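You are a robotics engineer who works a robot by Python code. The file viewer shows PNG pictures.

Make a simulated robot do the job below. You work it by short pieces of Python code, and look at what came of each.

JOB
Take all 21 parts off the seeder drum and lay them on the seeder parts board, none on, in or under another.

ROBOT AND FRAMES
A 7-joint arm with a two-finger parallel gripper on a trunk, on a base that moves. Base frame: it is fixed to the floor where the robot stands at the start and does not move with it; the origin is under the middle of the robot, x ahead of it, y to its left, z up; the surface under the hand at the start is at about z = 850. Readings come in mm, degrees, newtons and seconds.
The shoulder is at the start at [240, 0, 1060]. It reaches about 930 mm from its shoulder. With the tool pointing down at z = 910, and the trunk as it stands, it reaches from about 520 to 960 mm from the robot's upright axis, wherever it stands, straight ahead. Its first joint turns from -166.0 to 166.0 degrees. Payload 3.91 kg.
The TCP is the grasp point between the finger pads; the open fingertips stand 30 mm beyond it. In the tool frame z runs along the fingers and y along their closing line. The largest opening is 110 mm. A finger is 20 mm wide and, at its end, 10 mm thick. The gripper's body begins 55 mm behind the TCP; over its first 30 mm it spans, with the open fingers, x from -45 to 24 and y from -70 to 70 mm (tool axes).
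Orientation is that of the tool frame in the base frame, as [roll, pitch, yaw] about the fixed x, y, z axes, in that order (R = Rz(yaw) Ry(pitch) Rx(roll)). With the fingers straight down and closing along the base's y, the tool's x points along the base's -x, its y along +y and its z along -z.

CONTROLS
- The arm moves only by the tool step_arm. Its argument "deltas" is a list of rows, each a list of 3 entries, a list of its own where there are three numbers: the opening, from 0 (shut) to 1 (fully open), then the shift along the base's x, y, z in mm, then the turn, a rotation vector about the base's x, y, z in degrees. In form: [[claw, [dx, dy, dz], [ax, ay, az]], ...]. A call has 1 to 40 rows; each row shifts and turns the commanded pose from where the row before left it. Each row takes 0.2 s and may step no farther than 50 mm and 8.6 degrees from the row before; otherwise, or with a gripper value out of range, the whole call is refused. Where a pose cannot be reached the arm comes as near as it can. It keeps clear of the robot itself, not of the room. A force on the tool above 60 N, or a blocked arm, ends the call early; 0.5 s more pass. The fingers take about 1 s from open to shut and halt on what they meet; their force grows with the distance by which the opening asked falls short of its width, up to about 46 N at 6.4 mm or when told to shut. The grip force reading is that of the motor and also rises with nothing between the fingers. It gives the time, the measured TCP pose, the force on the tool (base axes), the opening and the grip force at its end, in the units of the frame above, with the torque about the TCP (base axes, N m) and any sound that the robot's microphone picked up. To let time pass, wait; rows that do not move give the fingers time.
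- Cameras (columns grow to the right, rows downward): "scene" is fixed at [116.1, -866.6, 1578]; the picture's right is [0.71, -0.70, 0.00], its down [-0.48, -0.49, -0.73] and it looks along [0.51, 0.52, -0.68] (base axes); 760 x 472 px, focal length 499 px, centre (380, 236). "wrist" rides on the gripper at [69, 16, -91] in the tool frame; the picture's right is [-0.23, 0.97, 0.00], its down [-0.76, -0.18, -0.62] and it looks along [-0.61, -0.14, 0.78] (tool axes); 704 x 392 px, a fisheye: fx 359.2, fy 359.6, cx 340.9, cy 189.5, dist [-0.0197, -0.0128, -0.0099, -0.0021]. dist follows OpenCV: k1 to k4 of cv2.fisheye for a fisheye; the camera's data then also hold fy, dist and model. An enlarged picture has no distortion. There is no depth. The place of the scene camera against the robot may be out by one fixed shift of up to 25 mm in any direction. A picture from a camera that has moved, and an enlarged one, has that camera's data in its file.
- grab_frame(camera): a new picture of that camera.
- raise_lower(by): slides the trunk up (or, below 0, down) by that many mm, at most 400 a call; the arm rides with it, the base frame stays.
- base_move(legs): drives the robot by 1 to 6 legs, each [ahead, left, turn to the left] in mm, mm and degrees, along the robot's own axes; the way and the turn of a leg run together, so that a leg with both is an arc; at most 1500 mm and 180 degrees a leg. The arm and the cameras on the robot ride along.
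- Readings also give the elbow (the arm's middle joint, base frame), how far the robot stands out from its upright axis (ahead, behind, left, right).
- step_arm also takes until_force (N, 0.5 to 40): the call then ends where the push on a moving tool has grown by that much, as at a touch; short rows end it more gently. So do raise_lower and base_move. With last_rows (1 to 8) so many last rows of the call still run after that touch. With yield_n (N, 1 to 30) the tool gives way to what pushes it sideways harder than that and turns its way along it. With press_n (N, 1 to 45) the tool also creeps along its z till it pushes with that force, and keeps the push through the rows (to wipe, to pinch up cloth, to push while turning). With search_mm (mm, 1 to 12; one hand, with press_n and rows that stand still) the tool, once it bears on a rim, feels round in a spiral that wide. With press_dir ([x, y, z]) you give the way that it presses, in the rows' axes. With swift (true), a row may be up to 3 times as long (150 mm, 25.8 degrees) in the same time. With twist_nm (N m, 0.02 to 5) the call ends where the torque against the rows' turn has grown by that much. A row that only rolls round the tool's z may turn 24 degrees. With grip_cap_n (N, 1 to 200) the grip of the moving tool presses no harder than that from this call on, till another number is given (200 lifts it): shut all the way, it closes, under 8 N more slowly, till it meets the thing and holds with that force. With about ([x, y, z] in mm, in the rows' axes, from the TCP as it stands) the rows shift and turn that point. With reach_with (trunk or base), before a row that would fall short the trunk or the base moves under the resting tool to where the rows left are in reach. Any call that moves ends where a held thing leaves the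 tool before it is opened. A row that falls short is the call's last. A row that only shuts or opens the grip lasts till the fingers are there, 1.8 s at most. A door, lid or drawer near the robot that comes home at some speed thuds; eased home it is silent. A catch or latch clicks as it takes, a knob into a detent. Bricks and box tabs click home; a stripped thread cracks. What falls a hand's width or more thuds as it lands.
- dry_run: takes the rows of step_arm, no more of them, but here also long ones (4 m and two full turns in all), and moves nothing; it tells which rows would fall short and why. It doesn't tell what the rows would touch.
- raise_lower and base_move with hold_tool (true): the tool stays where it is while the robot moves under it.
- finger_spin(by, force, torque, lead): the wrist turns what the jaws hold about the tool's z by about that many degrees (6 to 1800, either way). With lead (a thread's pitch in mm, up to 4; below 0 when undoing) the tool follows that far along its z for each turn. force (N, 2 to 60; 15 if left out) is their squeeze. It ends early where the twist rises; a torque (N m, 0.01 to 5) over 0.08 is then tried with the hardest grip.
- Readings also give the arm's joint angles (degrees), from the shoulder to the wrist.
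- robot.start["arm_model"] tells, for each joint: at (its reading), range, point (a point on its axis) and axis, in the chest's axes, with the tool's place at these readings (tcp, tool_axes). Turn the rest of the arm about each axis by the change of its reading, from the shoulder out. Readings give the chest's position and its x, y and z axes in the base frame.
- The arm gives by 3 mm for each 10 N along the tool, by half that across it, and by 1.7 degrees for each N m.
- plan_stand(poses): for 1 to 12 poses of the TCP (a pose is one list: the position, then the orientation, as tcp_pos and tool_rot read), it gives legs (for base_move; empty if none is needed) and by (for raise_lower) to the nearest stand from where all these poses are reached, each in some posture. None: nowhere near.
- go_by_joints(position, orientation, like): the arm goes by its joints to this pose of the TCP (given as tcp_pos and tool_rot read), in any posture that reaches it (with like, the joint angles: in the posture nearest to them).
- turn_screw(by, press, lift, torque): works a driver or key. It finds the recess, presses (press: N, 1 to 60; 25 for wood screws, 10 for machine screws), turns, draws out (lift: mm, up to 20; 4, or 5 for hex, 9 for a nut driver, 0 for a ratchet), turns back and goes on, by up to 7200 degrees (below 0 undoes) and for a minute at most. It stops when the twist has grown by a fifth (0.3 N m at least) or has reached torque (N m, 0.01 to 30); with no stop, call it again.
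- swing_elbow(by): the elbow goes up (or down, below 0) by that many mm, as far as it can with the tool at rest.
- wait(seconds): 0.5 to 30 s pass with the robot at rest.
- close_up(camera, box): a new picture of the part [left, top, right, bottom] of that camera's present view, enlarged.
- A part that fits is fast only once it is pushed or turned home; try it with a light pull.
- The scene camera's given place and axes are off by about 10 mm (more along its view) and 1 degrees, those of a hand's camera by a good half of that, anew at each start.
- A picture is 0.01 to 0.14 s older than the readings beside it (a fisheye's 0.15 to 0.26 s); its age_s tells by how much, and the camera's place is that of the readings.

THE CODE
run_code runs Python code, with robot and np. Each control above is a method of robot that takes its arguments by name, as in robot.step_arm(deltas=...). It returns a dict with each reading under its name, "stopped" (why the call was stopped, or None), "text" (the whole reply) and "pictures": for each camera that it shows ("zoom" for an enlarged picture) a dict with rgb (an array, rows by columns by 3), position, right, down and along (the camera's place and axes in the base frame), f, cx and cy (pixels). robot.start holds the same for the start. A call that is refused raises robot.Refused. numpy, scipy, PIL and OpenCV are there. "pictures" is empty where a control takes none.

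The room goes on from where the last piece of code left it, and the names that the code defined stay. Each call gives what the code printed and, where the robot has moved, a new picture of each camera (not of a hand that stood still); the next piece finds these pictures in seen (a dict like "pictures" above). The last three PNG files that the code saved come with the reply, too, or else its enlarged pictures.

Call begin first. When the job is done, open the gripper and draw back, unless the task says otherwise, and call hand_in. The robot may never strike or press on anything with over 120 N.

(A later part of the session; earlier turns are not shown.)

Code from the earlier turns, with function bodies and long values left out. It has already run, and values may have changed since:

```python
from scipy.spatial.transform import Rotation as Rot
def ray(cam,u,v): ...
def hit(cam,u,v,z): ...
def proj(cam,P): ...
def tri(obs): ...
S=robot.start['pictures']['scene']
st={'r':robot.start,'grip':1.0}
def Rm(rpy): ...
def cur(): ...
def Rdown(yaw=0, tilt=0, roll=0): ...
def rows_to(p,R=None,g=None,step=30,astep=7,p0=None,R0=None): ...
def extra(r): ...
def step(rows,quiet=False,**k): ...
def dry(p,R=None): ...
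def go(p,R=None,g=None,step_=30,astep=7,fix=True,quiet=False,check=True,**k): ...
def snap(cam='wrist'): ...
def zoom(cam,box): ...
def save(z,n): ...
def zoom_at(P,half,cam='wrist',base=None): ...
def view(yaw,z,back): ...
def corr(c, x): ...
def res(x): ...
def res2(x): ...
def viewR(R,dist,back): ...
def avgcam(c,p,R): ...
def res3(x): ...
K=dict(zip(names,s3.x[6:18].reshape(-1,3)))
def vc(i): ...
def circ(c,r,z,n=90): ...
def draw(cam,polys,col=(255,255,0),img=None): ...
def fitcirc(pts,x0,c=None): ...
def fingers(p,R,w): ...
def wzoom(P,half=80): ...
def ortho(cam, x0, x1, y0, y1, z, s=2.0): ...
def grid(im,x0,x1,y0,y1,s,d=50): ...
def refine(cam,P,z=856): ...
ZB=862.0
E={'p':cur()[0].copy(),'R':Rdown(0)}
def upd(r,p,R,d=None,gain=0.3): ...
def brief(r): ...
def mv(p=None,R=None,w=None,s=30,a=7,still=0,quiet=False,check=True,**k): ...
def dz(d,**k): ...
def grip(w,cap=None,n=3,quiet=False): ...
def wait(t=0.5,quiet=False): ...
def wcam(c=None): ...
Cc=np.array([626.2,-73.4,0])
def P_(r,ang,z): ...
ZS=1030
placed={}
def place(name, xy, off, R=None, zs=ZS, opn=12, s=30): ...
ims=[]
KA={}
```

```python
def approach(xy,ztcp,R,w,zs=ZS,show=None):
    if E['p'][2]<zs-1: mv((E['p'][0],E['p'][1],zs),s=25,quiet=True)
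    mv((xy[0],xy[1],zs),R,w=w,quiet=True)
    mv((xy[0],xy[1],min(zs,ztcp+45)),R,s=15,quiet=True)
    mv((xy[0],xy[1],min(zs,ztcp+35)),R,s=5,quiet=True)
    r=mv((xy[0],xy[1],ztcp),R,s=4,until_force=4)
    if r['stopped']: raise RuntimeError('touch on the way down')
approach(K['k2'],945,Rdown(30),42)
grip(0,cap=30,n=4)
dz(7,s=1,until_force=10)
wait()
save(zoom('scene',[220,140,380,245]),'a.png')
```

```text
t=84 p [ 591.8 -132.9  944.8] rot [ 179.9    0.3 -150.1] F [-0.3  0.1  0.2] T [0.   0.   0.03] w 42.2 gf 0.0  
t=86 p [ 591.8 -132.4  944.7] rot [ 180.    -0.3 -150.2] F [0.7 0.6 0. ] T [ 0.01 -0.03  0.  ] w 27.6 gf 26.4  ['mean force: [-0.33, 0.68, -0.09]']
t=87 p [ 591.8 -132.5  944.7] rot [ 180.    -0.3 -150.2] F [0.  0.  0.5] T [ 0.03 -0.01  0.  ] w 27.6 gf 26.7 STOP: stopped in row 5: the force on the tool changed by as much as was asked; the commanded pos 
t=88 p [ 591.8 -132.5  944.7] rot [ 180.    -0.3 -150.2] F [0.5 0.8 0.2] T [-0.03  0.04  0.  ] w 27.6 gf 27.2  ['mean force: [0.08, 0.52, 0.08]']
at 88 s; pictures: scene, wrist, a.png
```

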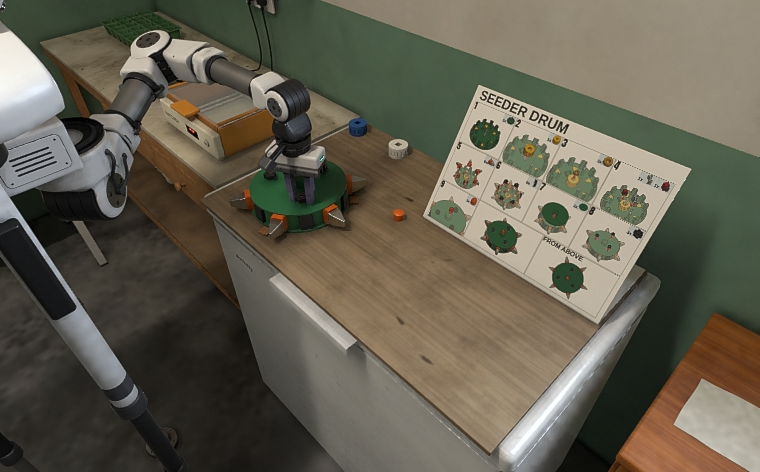

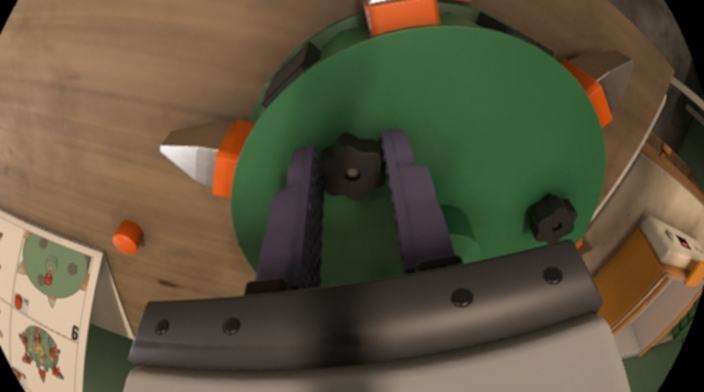

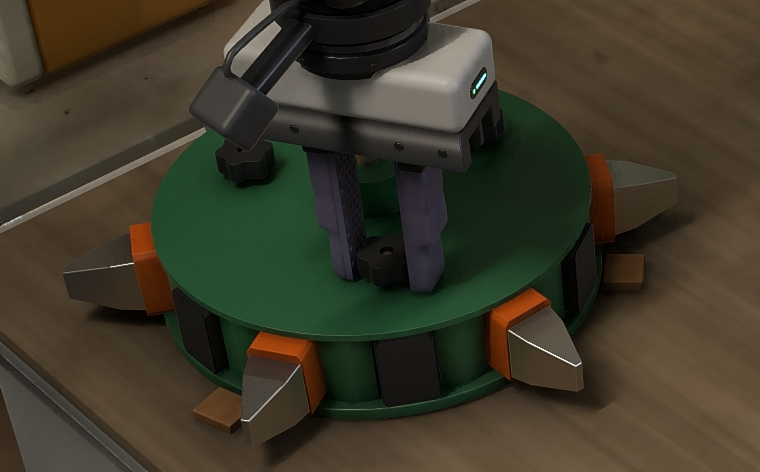

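```python
for i in range(4):
    r=mv(None,Rot.from_euler('z',6,degrees=True).as_matrix()@E['R'],a=2,twist_nm=0.5,check=False)
    if r['stopped']: break
wait()
save(zoom('scene',[220,140,380,245]),'a.png')
```

```text
t=89 p [ 591.8 -132.5  944.7] rot [ 180.    -0.3 -144.3] F [-0.1  1.2  0.2] T [ 0.01  0.05 -0.13] w 27.6 gf 26.5  
t=90 p [ 591.8 -132.5  944.7] rot [-180.    -0.3 -138.4] F [0.  0.4 0.1] T [-0.01  0.   -0.13] w 27.6 gf 27.3  
t=91 p [ 591.8 -132.5  944.7] rot [ 179.9   -0.3 -132.5] F [-2.9  2.7  0.5] T [-0.05  0.01 -0.1 ] w 27.6 gf 26.9  
t=92 p [ 591.8 -132.5  944.7] rot [ 179.9   -0.3 -126.4] F [-0.3 -0.2  0. ] T [ 0.04  0.02 -0.09] w 27.6 gf 26.5  
t=92 p [ 591.8 -132.5  944.7] rot [ 179.9   -0.3 -126.3] F [-0.5 -0.4 -0.2] T [-0.02  0.01 -0.03] w 27.6 gf 27.1  ['mean force: [-0.15, -0.22, 0.11]']
at 92 s; pictures: scene, wrist, a.png
```

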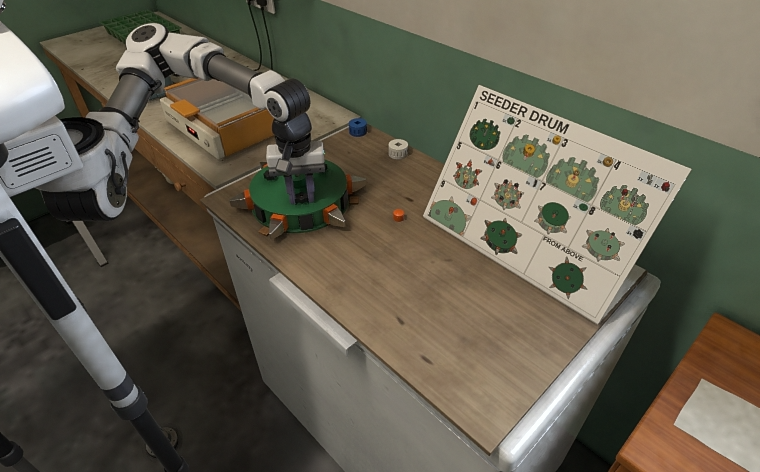

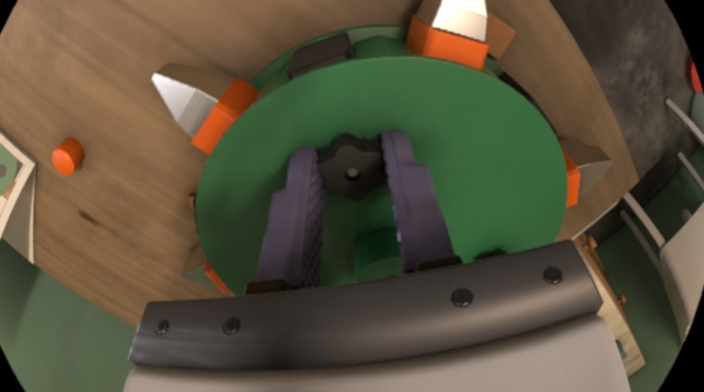

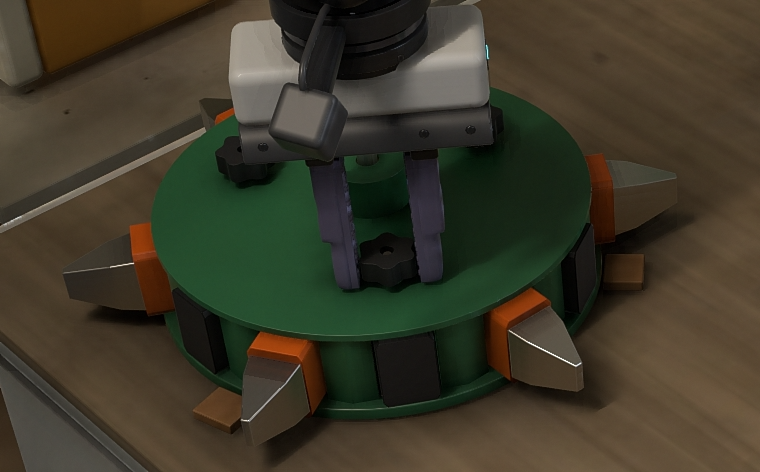

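```python
def yaw_now(): return (np.degrees(np.arctan2(-E['R'][1,0],-E['R'][0,0]))+90)%360-90
for y in (90,120,150,180,210):
    r=mv(None,Rdown(y),a=6,twist_nm=0.5,still=3)
    if r['stopped']: break
z=wzoom(K['k2'],60); save(z,'b.png')
dz(5,s=1,until_force=6)
wait()
print(st['r']['joint angles'])
save(zoom('scene',[260,170,340,220]),'a.png')
```

```text
t=94 p [ 591.7 -132.7  944.8] rot [-179.9    0.4  -89.4] F [-1.   4.6  0.1] T [ 0.03 -0.09 -0.02] w 27.6 gf 27.1  ['mean force: [-0.03, 4.71, 0.02]']
t=96 p [ 591.8 -132.8  944.9] rot [-179.9    0.4  -59.3] F [-2.1  2.9  2.5] T [ 0.03  0.04 -0.05] w 27.6 gf 26.8  ['mean force: [-2.39, 2.82, 2.93]']
t=98 p [ 591.9 -132.8  945. ] rot [179.9   0.5 -29.7] F [-1.8  2.6  0.3] T [ 0.   -0.04 -0.01] w 27.6 gf 27.3  ['mean force: [-1.14, 3.77, 0.29]']
t=100 p [ 591.9 -132.7  945. ] rot [-179.8    0.2    0.5] F [-2.4  3.  -0.5] T [-0.01 -0.01 -0.02] w 27.6 gf 26.6  ['mean force: [-2.29, 3.31, -0.16]']
t=101 p [ 591.9 -132.7  945.1] rot [-179.8    0.2   30. ] F [2.  2.4 2.6] T [ 0.06  0.05 -0.02] w 27.6 gf 26.9  ['mean force: [1.54, 2.9, 2.24]']
t=102 p [ 591.9 -132.7  945.1] rot [-179.8    0.2   30.2] F [-0.9  6.2 -0.8] T [-0.06 -0.05 -0.06] w 27.6 gf 26.4 STOP: stopped in row 3: the force on the tool changed by as much as was asked; the commanded pos 
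t=103 p [ 591.9 -132.8  945.1] rot [-179.7    0.2   30.2] F [-2.3  6.6  1. ] T [-0.03 -0.06 -0.01] w 27.6 gf 26.8  ['mean force: [-1.79, 6.16, 0.34]']
[-45.1, 108.6, 83.9, 126.3, 71.2, 84.0, -111.2]
at 103 s; pictures: scene, wrist, b.png, a.png
```

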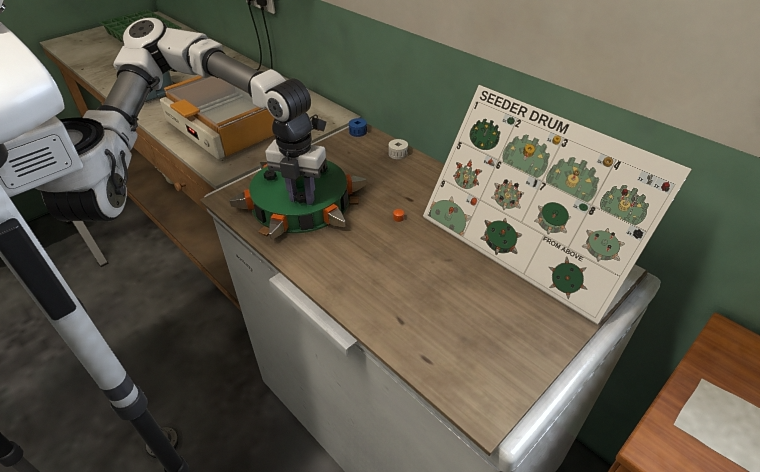

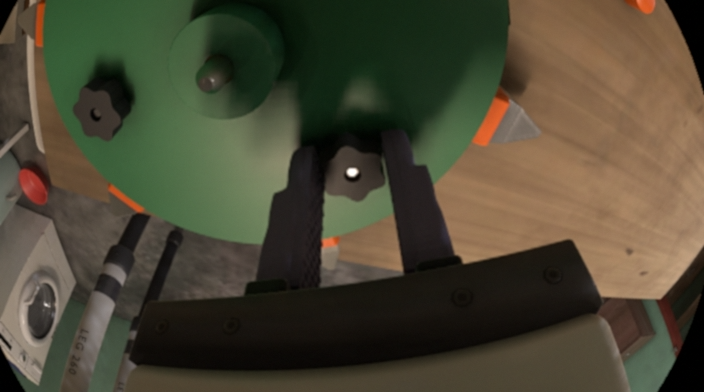

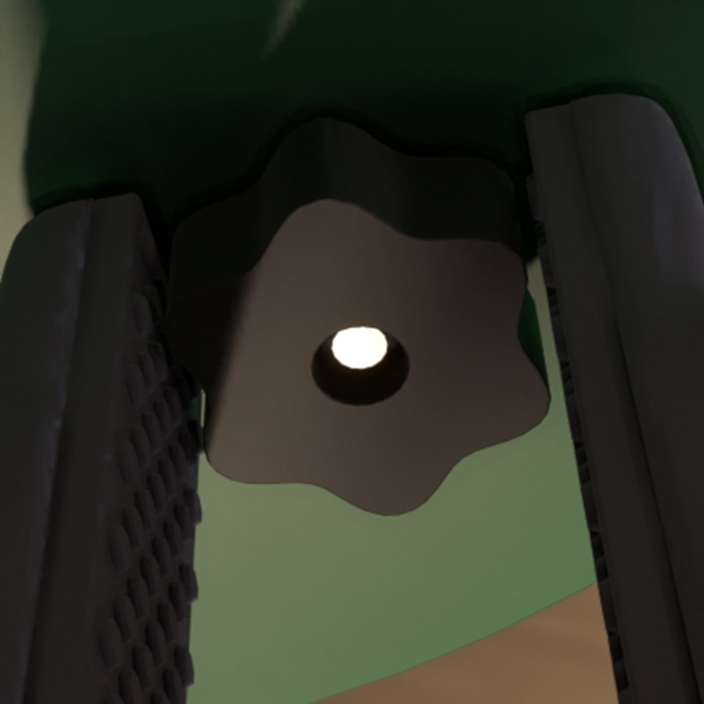

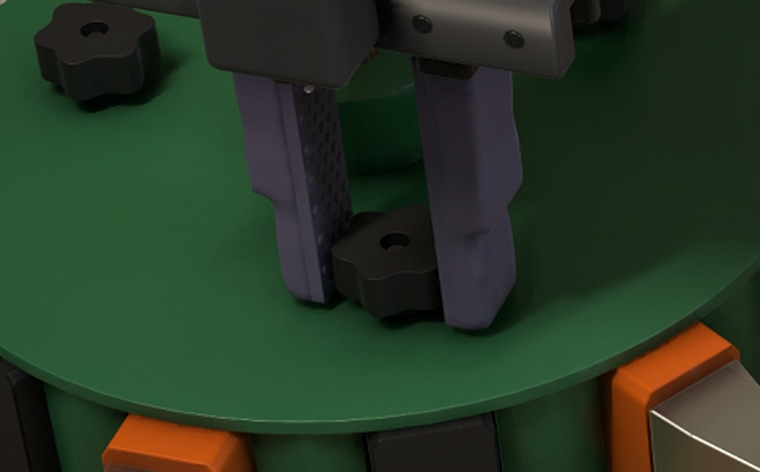

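```python
grip(40,n=4)
mv(E['p']+[0,0.5,0],Rdown(90),a=8)
r=robot.finger_spin(by=-720,force=20,lead=-1.0); st['r']=r; print(r['text'])
```

```text
t=104 p [ 593.  -133.6  946.4] rot [-179.8    0.2   30.1] F [-0.8 -0.5  0.2] T [-0.03  0.01  0.03] w 40.0 gf 0.0  ['mean force: [-0.39, 0.34, -0.17]']
t=108 p [ 592.4 -133.2  947.8] rot [-179.9   -0.1  -90.4] F [-0.3 -0.2 -0.4] T [-0.03 -0.01  0.01] w 40.0 gf 0.0  
time_s: 166.3
tcp_pos: [591.6, -132.9, 949.4]
tool_rot: [-180.0, -0.3, -90.0]
contact_force: [0.2, -0.1, 0.1]
mean force: [0.14, -0.01, 0.12]
ft_torque: [0.01, -0.02, 0.01]
width: 43.8
finger_force: 0.0
joint angles: [-44.7, 102.5, 80.4, 126.5, 74.4, 89.9, 7.0]
elbow: [514.4, 222.2, 1143.6]
trunk travel left (down, up): [-576.0, 107.0]
robot x, y, heading: [-0.6, -1.3, 0.1]
stands out: [648.0, 340.0, 340.0, 340.0]
chest position: [140.8, 0.2, 1061.7]
chest axes: [[1.0, 0.0, 0.0], [0.0, 1.0, 0.0], [0.0, 0.0, 1.0]]
fingers rolled: -720.0
strokes: 6
at 166 s; pictures: scene, wrist
```

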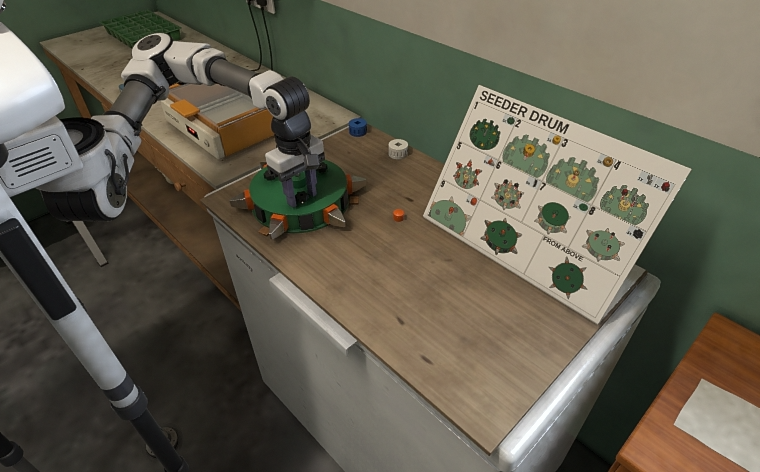

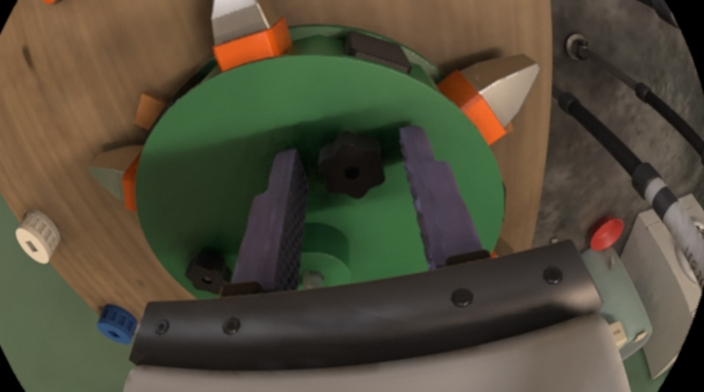

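```python
E['p']=np.array(st['r']['tcp_pos']); E['R']=Rdown(90)
z=wzoom(K['k2'],60); save(z,'b.png')
zs=zoom('scene',[260,170,340,220]); save(zs,'a.png')
for h in (928,930,932,934): print(h,proj(z,[K['k2'][0],K['k2'][1],h]))
```

```text
928 [[349.54 357.21]]
930 [[350.22 373.17]]
932 [[350.93 389.48]]
934 [[351.64 406.14]]
at 166 s; pictures: b.png, a.png
```

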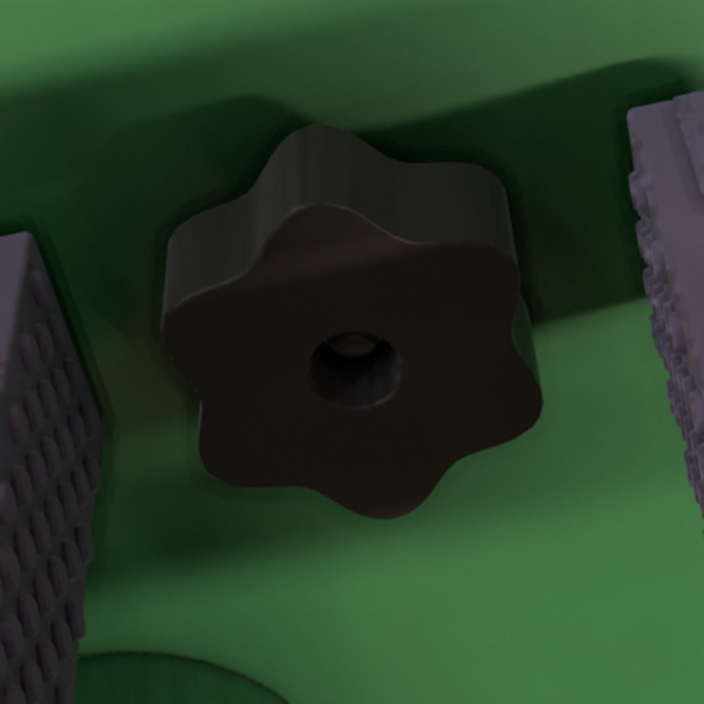

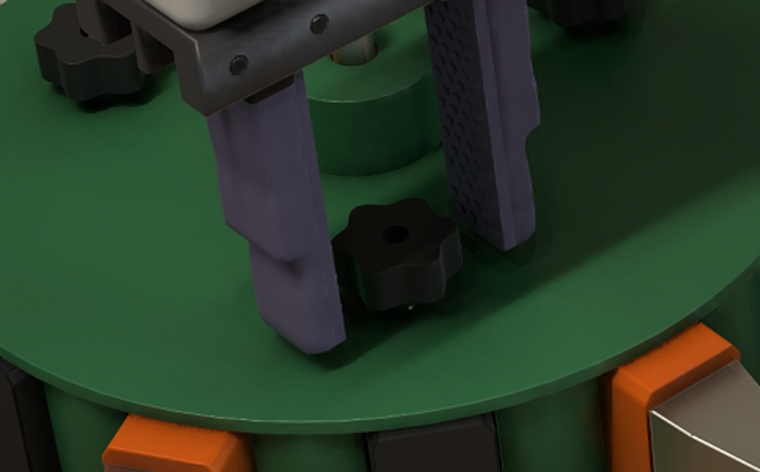

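```python
dz(-1.5,quiet=True)
r=robot.finger_spin(by=-1800,force=20,lead=-1.1); st['r']=r; brief(r)
E['p']=np.array(st['r']['tcp_pos']); E['R']=Rm(r['tool_rot'])
zs=zoom('scene',[260,170,340,220]); save(zs,'a.png')
```

```text
t=215 p [ 592.4 -132.5  955.5] rot [179.9  -0.1  70.1] F [ 0.2 -0.3  0.7] T [-0.01  0.    0.02] w 27.8 gf 17.8 STOP: it has come off its thread and is still held ['fingers rolled: -700.0', 'strokes: 5', 'stopped: it has come off its thread and is still held']
at 215 s; pictures: scene, wrist, a.png
```

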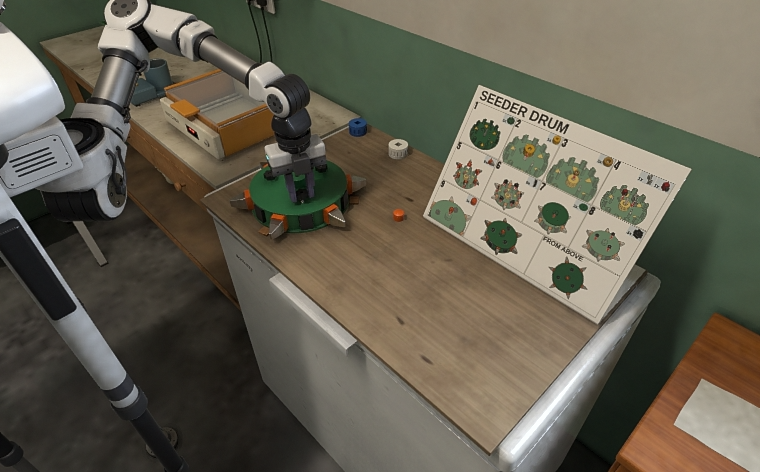

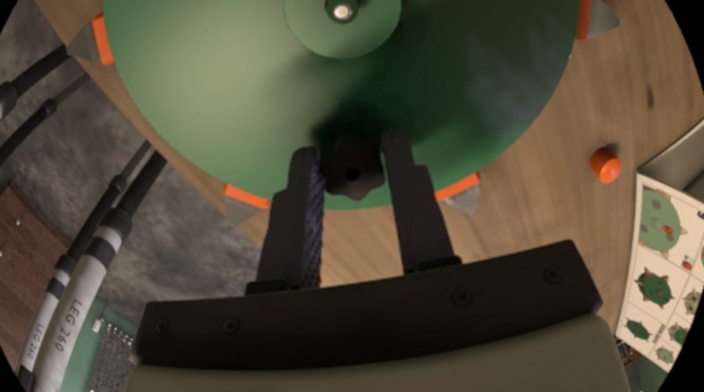

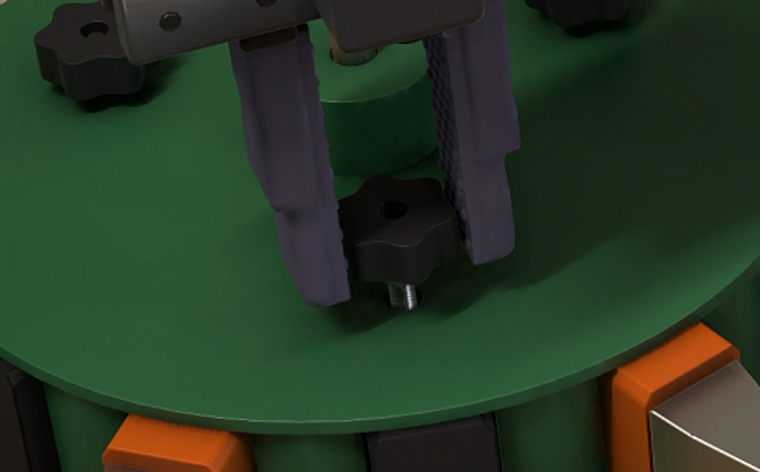

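```python
def toyaw(y,p=None,**k):
    y0=yaw_now(); n=int(max(1,np.ceil(abs(y-y0)/120))); p0=E['p'].copy(); p=p0 if p is None else np.array(p,float)
    for i in range(1,n+1):
        r=mv(p0+(p-p0)*i/n,Rdown(y0+(y-y0)*i/n),a=8,quiet=True,**k)
    return r
st['grip']=0.0
grip(0,cap=25,n=2)
r=dz(16,s=2,until_force=6)
assert not r['stopped']
mv((E['p'][0],E['p'][1],ZS),quiet=True)
print(yaw_now()); toyaw(0); print(st['r']['joint angles'])
place('k2',(745,-335),33,Rdown(0))
save(wzoom((745,-335,870),90),'a.png')
```

```text
t=215 p [ 592.5 -132.5  955.5] rot [179.9  -0.1  70.1] F [ 0.8  0.8 -0.1] T [ 0.   -0.06  0.02] w 27.3 gf 22.5  ['mean force: [0.06, -0.02, 0.16]']
t=217 p [ 591.9 -133.1  971.4] rot [179.9  -0.1  70.1] F [-0.3 -0.4  0.5] T [-0.03 -0.02 -0.01] w 27.3 gf 22.6  
250.10000000000002
[-42.9, 103.3, 68.8, 121.3, 67.2, 100.3, 96.7]
t=234 p [ 744.  -336.2  893.2] rot [-179.9   -0.2  179.9] F [-0.7 -0.3  0.4] T [ 0.    0.02 -0.05] w 27.3 gf 22.5 STOP: stopped in row 12: the force on the tool changed by as much as was asked; the commanded po 
touch at 893.2230223505015 expected 895.0
t=235 p [ 744.  -336.2  893.2] rot [-179.9   -0.2  179.9] F [-0.2 -0.1  0. ] T [-0.04  0.03  0.01] w 39.7 gf 0.0  ['mean force: [-0.08, -0.09, 0.11]']
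at 238 s; pictures: scene, wrist, a.png
```

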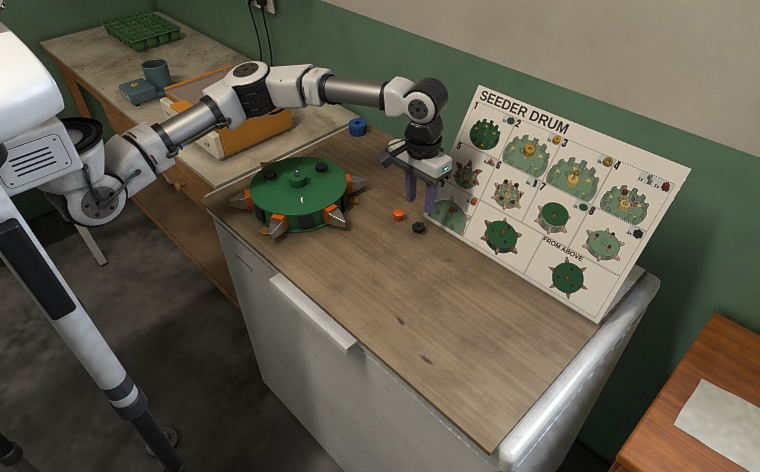

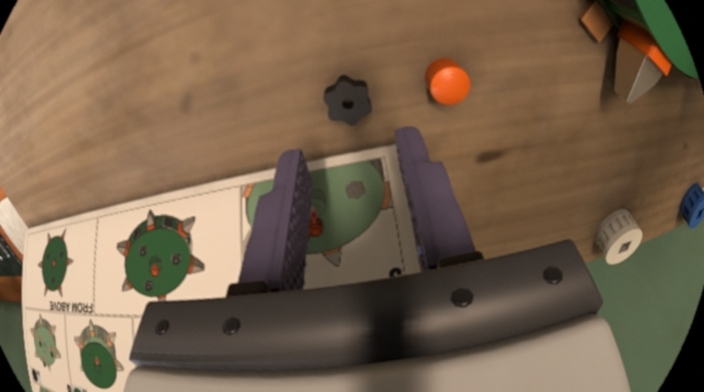

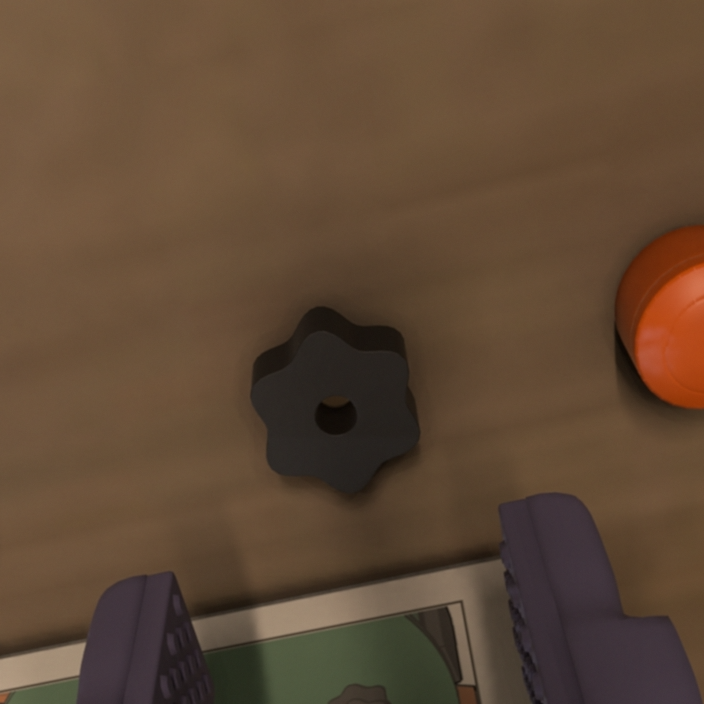

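```python
d=ray(S,479,86); print('sheet top',S['position']+d*(-335-S['position'][1])/d[1])
def unscrew(n):
    if E['p'][2]<ZS-1: mv((E['p'][0],E['p'][1],ZS),s=25,quiet=True)
    approach(K[n],945.5,Rdown(90),42)
    r=robot.finger_spin(by=-1800,force=22,lead=-1.1,torque=0.6); st['r']=r; brief(r)
    E['p']=np.array(st['r']['tcp_pos']); E['R']=Rm(r['tool_rot'])
    st['grip']=0.0 if r['width']<30 else r['width']/110
    return r
r=unscrew('k1')
save(zoom('scene',[245,145,325,195]),'a.png')
```

```text
sheet top [ 917.7 -335.  1114.9]
t=246 p [592.9 -14.6 945.3] rot [179.8  -0.2 -89.8] F [-1.5 -0.3  1. ] T [-0.01  0.    0.01] w 41.8 gf 0.1  
t=308 p [591.5 -13.7 947.6] rot [-179.9    0.3   90.3] F [-0.7 -1.   0.6] T [-0.01  0.01  0.  ] w 42.9 gf 0.1  ['mean force: [0.09, 0.11, 0.29]', 'fingers rolled: -901.0', 'strokes: 6']
at 308 s; pictures: scene, wrist, a.png
```

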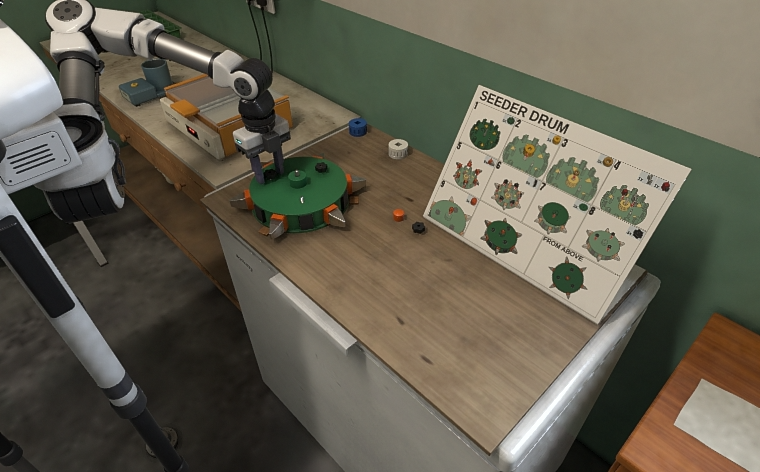

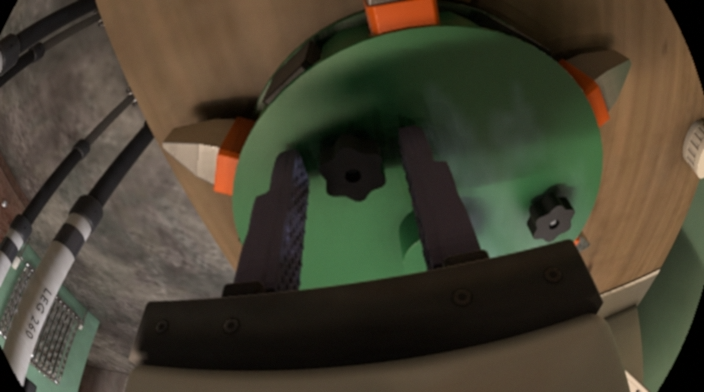

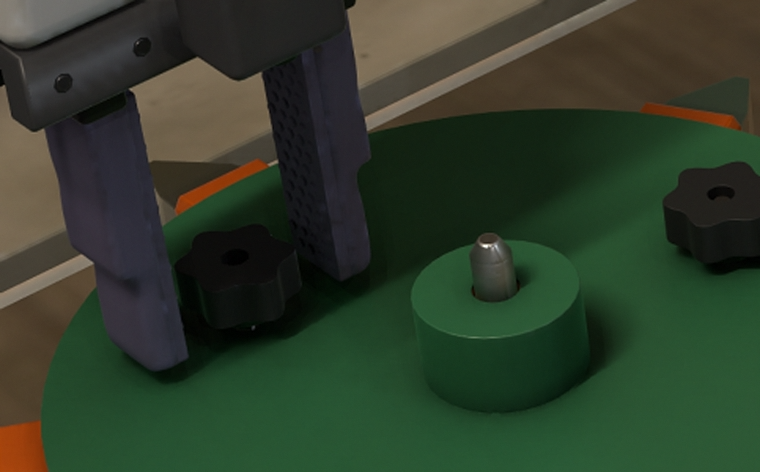

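```python
print(st['r']['joint angles'],st['r']['elbow'])
def yaw_now():
    y=(np.degrees(np.arctan2(-E['R'][1,0],-E['R'][0,0]))+90)%360-90
    j7=st['r']['joint angles'][6]
    if y<-30 and j7<0: y+=360
    if y>240 and j7>60: y-=360
    return y
def spin():
    r=robot.finger_spin(by=-1800,force=22,lead=-1.1,torque=0.6); st['r']=r; brief(r)
    E['p']=np.array(st['r']['tcp_pos']); E['R']=Rm(r['tool_rot'])
    st['grip']=0.0 if r['width']<30 else r['width']/110
    return r
toyaw(90,p=(K['k1'][0],K['k1'][1],948)); 
r=spin()
save(zoom('scene',[245,145,325,195]),'a.png')
```

```text
[-67.2, 116.3, 86.0, 131.0, 67.0, 75.7, -152.1] [395.7, 284.0, 1226.0]
t=376 p [590.8 -14.8 954.7] rot [179.3   0.1  90.4] F [ 0.3 -0.5  0.7] T [ 0.    0.01 -0.02] w 27.6 gf 22.4 STOP: it has come off its thread and is still held ['fingers rolled: -901.0', 'strokes: 6', 'stopped: it has come off its thread and is still held']
at 376 s; pictures: scene, wrist, a.png
```

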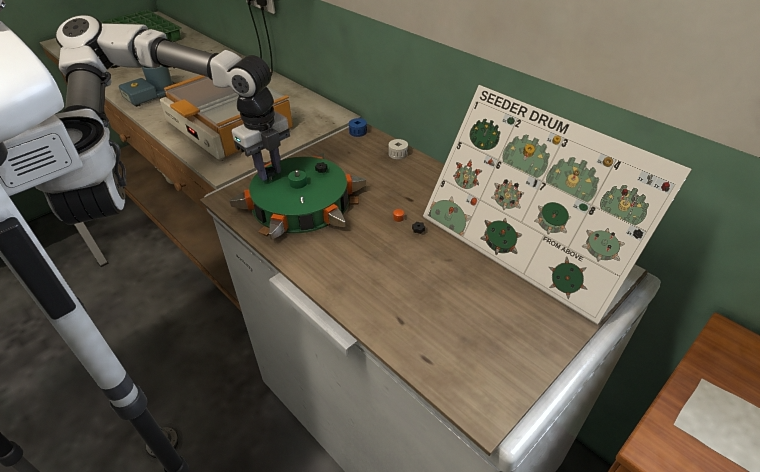

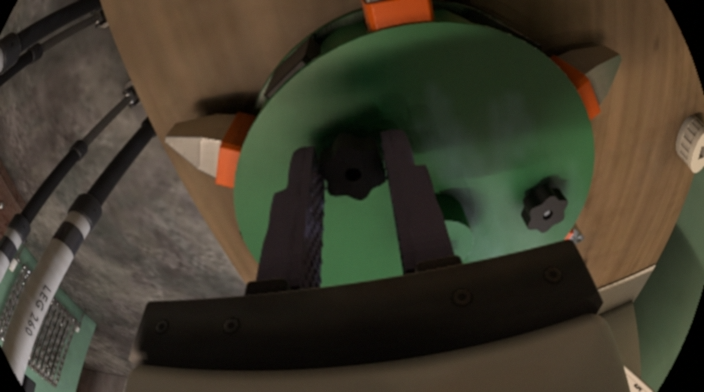

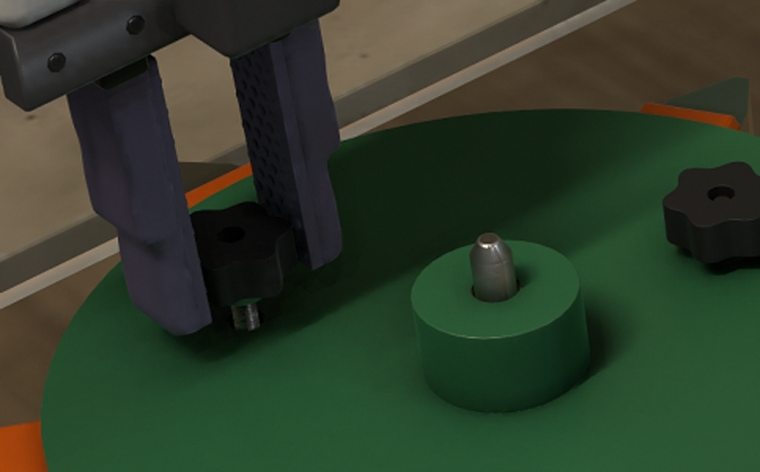

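```python
def knob_away(n,xy):
    grip(0,cap=25,n=2)
    r=dz(16,s=2,until_force=6)
    assert not r['stopped']
    mv((E['p'][0],E['p'][1],ZS),quiet=True)
    print(yaw_now()); toyaw(0); print(st['r']['joint angles'])
    place(n,xy,32.5,Rdown(0))
knob_away('k1',(745,-395))
save(wzoom((745,-395,870),90),'b.png')
r=unscrew('k3')
save(zoom('scene',[280,140,360,190]),'a.png')
```

```text
t=376 p [590.8 -14.9 954.7] rot [179.3   0.1  90.4] F [ 0.3  0.8 -0.4] T [-0.02 -0.02  0.  ] w 27.6 gf 22.2  ['mean force: [0.1, -0.12, -0.33]']
t=378 p [590.1 -15.  970.2] rot [179.3   0.1  90.4] F [-0.8  0.3  0.1] T [ 0.03 -0.01  0.02] w 27.6 gf 21.7  
270.40000000000003
[-63.6, 103.6, 67.2, 125.6, 65.4, 99.7, 113.2]
t=396 p [ 745.2 -394.1  894.2] rot [-179.9    0.1 -179.8] F [0.7 1.  0.4] T [-0.01  0.03  0.02] w 27.6 gf 22.2 STOP: stopped in row 9: the force on the tool changed by as much as was asked; the commanded pos 
touch at 894.2040376562996 expected 894.5
t=397 p [ 744.7 -393.8  894.1] rot [-179.9    0.1 -179.8] F [-0.3  0.7  0.4] T [ 0.01  0.   -0.01] w 40.0 gf 0.1  ['mean force: [-0.01, 0.23, 0.17]']
t=407 p [692.4 -73.9 944.5] rot [179.8   0.1 -90. ] F [ 0.3  0.1 -0.1] T [-0.01  0.    0.  ] w 42.1 gf 0.2  
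t=472 p [694.5 -73.9 947.6] rot [179.9   0.7  89.9] F [-1.1 -0.4  0.2] T [ 0.    0.01 -0.01] w 42.5 gf 0.1  ['mean force: [0.17, -0.04, -0.1]', 'fingers rolled: -900.0', 'strokes: 6']
at 472 s; pictures: scene, wrist, b.png, a.png
```

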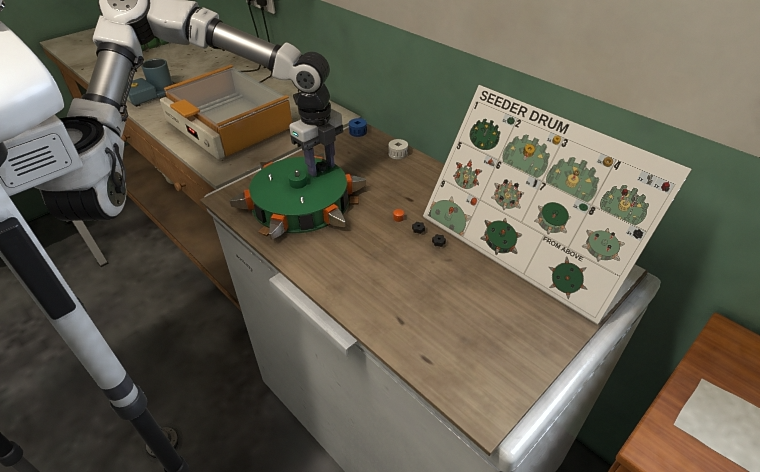

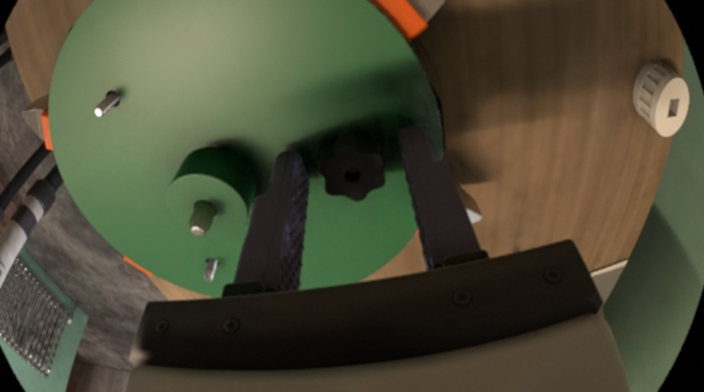

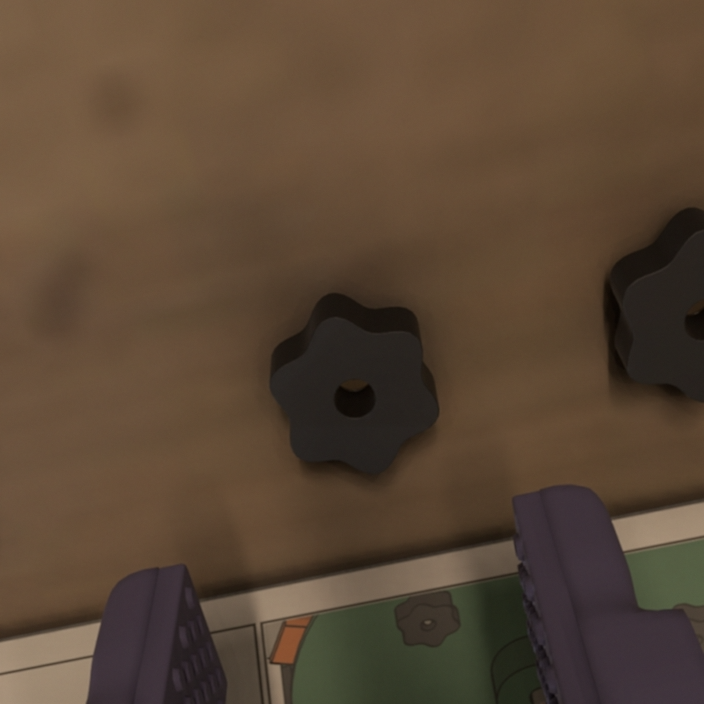

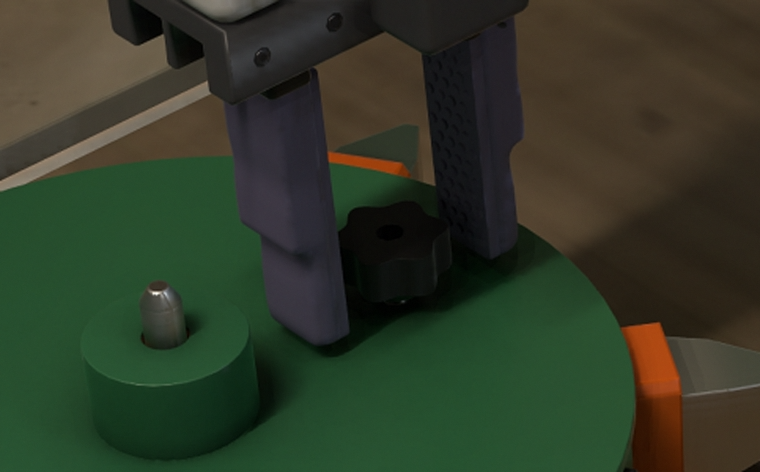

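```python
toyaw(90,p=(K['k3'][0],K['k3'][1],948)); 
r=spin()
if r['stopped'] and 'come off' in r['stopped']:
    knob_away('k3',(745,-455))
    save(wzoom((745,-455,870),90),'b.png')
save(zoom('scene',[220,140,380,245]),'a.png')
```

```text
t=526 p [694.9 -72.5 954.9] rot [180.   -0.3  89.9] F [0.1 0.4 0.1] T [ 0.01 -0.02  0.01] w 27.7 gf 22.4 STOP: it has come off its thread and is still held ['fingers rolled: -720.0', 'strokes: 5', 'stopped: it has come off its thread and is still held']
t=527 p [695.  -72.5 954.8] rot [180.   -0.3  89.9] F [ 0.5 -0.6 -0.1] T [ 0.    0.   -0.02] w 27.7 gf 22.3  ['mean force: [-0.39, -0.09, 0.0]']
t=529 p [693.5 -72.2 972.9] rot [180.   -0.3  89.9] F [ 0.9  0.2 -1. ] T [-0.01  0.02  0.02] w 27.7 gf 22.1  
269.9000183262631
[-46.1, 103.9, 74.6, 105.8, 72.0, 100.5, 116.7]
t=546 p [ 742.9 -455.7  894.3] rot [-180.    -0.1 -180. ] F [ 0.4 -0.1  0.4] T [-0.02  0.01  0.03] w 27.7 gf 22.3 STOP: stopped in row 9: the force on the tool changed by as much as was asked; the commanded pos 
touch at 894.3706289395216 expected 894.5
t=547 p [ 742.9 -455.7  894.3] rot [-180.    -0.1 -180. ] F [-0.2  0.1  0.1] T [ 0.   -0.02  0.01] w 39.7 gf 0.2  ['mean force: [-0.12, 0.06, -0.07]']
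at 549 s; pictures: scene, wrist, b.png, a.png
```

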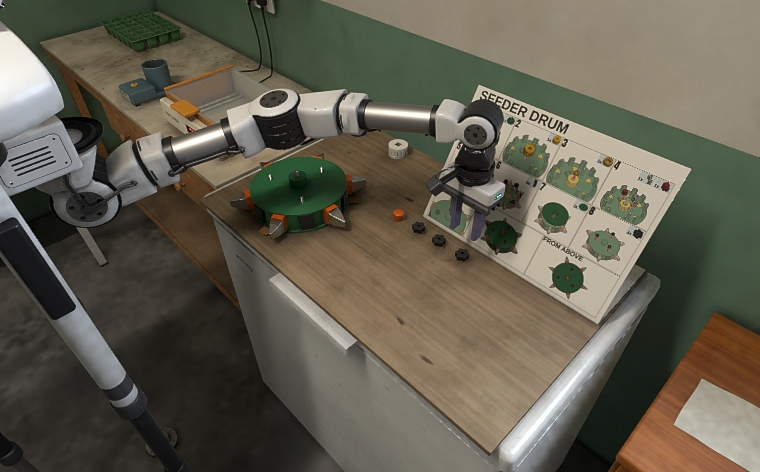

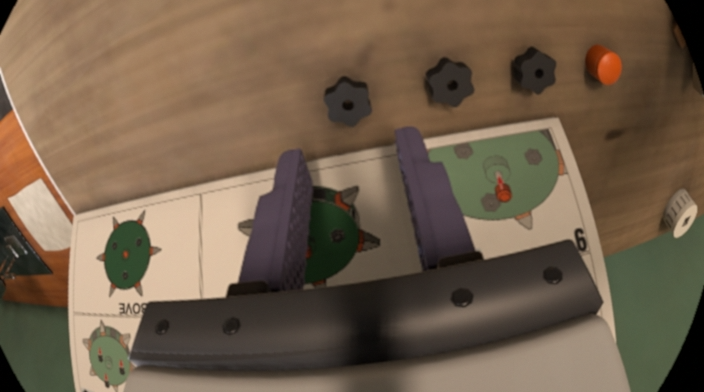

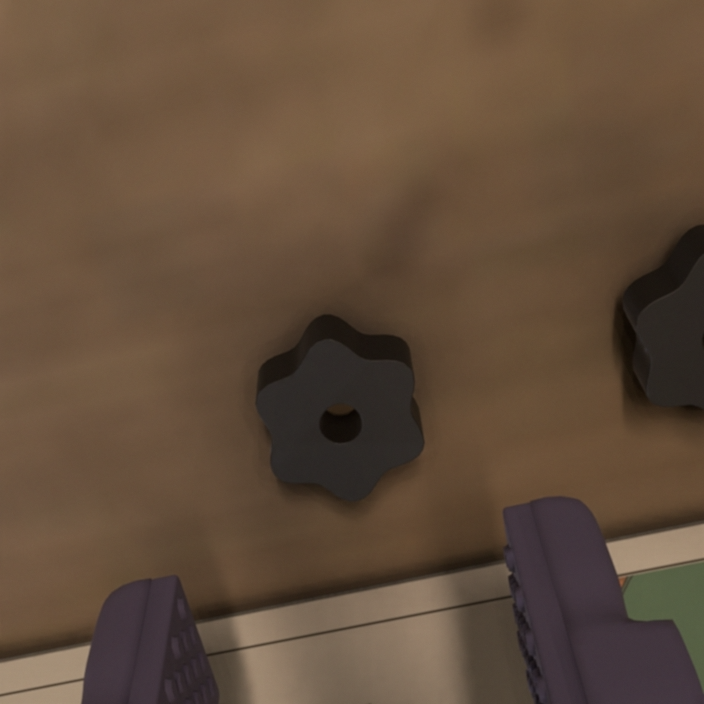

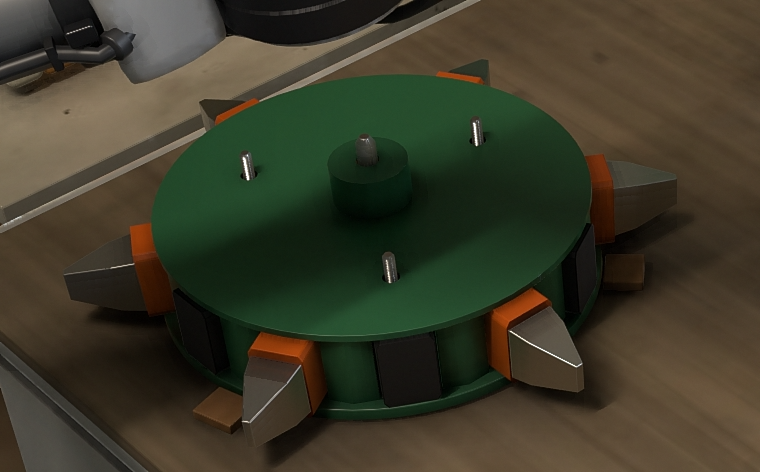

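```python
approach(Cc,945.5,Rdown(0),56)
wait(quiet=True)
z=wzoom(P_(0,0,930),70); save(draw(z,[circ(Cc,19.5,934.5)]),'b.png')
grip(0,cap=45,n=5)
r=dz(8,s=1,until_force=12)
wait()
save(zoom('scene',[220,140,380,245]),'a.png')
```

```text
t=558 p [626.7 -72.9 943.8] rot [-180.     0.  -179.9] F [-0.3 -0.8  0.2] T [ 0.    0.03 -0.02] w 56.1 gf 0.0  
t=560 p [626.9 -73.3 944. ] rot [-179.9    0.1  180. ] F [ 1.7 -3.   1.2] T [ 0.2   0.29 -0.12] w 39.1 gf 45.8  ['mean force: [-0.25, -1.53, 0.39]']
t=562 p [626.  -72.6 951.6] rot [-179.9    0.1 -179.9] F [ 0.  -0.3 -3.3] T [ 0.    0.03 -0.01] w 39.1 gf 45.6  
t=562 p [626.  -72.6 951.7] rot [-179.9    0.1  180. ] F [-0.1 -0.6 -2.7] T [ 0.03  0.   -0.02] w 39.1 gf 46.3  ['mean force: [-0.04, -0.63, -2.16]']
at 562 s; pictures: scene, wrist, b.png, a.png
```

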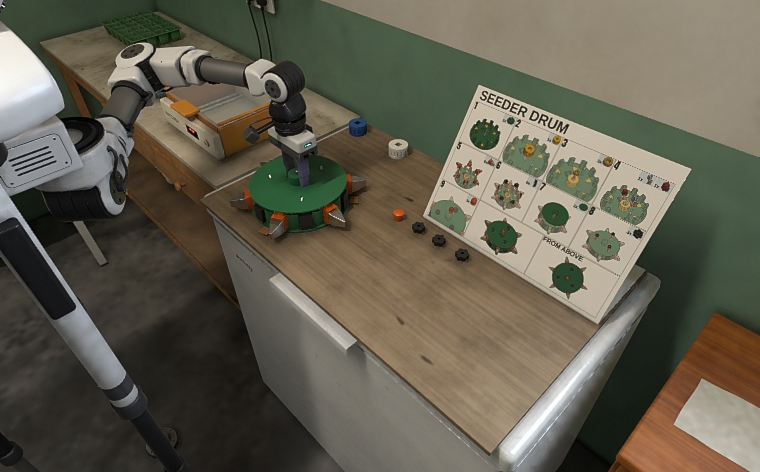

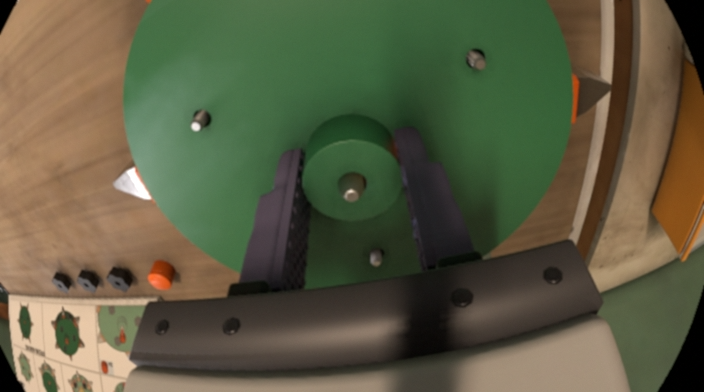

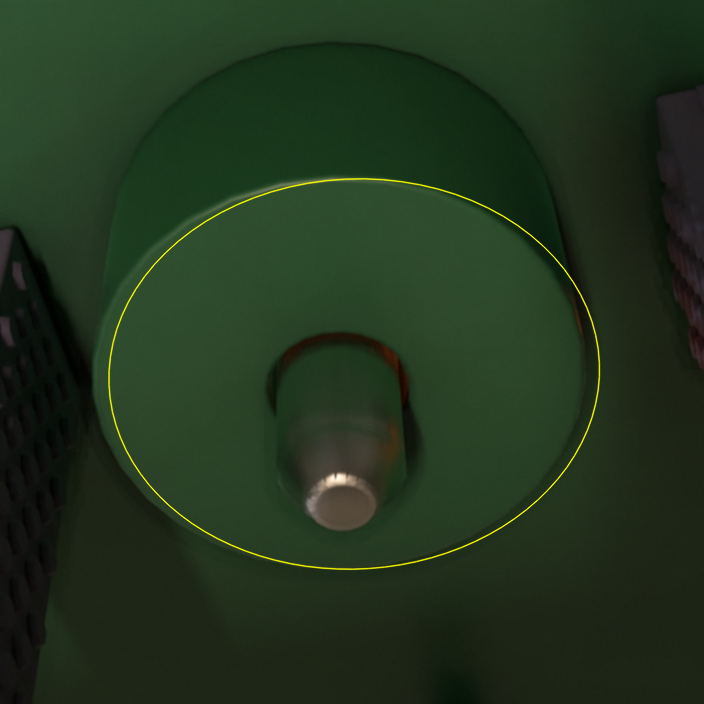

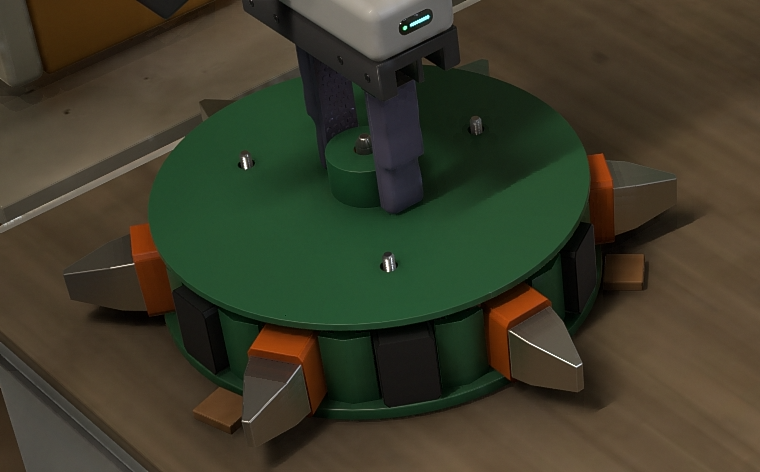

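```python
r=dz(44,s=2,until_force=8)
if not r['stopped']:
    mv((E['p'][0],E['p'][1],1040),s=10)
wait()
save(zoom('scene',[220,125,380,245]),'a.png')
```

```text
t=567 p [626.  -72.3 997.7] rot [-179.9    0.1  180. ] F [-0.1 -0.5 -2.6] T [ 0.    0.02 -0.01] w 39.1 gf 46.1  
t=568 p [ 626.2  -73.2 1040.2] rot [-179.9    0.1  180. ] F [ 0.2 -0.5 -3.1] T [-0.03 -0.03  0.  ] w 39.1 gf 45.9  
t=569 p [ 626.3  -72.9 1040.2] rot [-179.9    0.1  180. ] F [-0.6  0.3 -1.7] T [ 0.01 -0.01  0.01] w 39.1 gf 45.8  ['mean force: [0.04, -0.4, -2.52]']
at 569 s; pictures: scene, wrist, a.png
```

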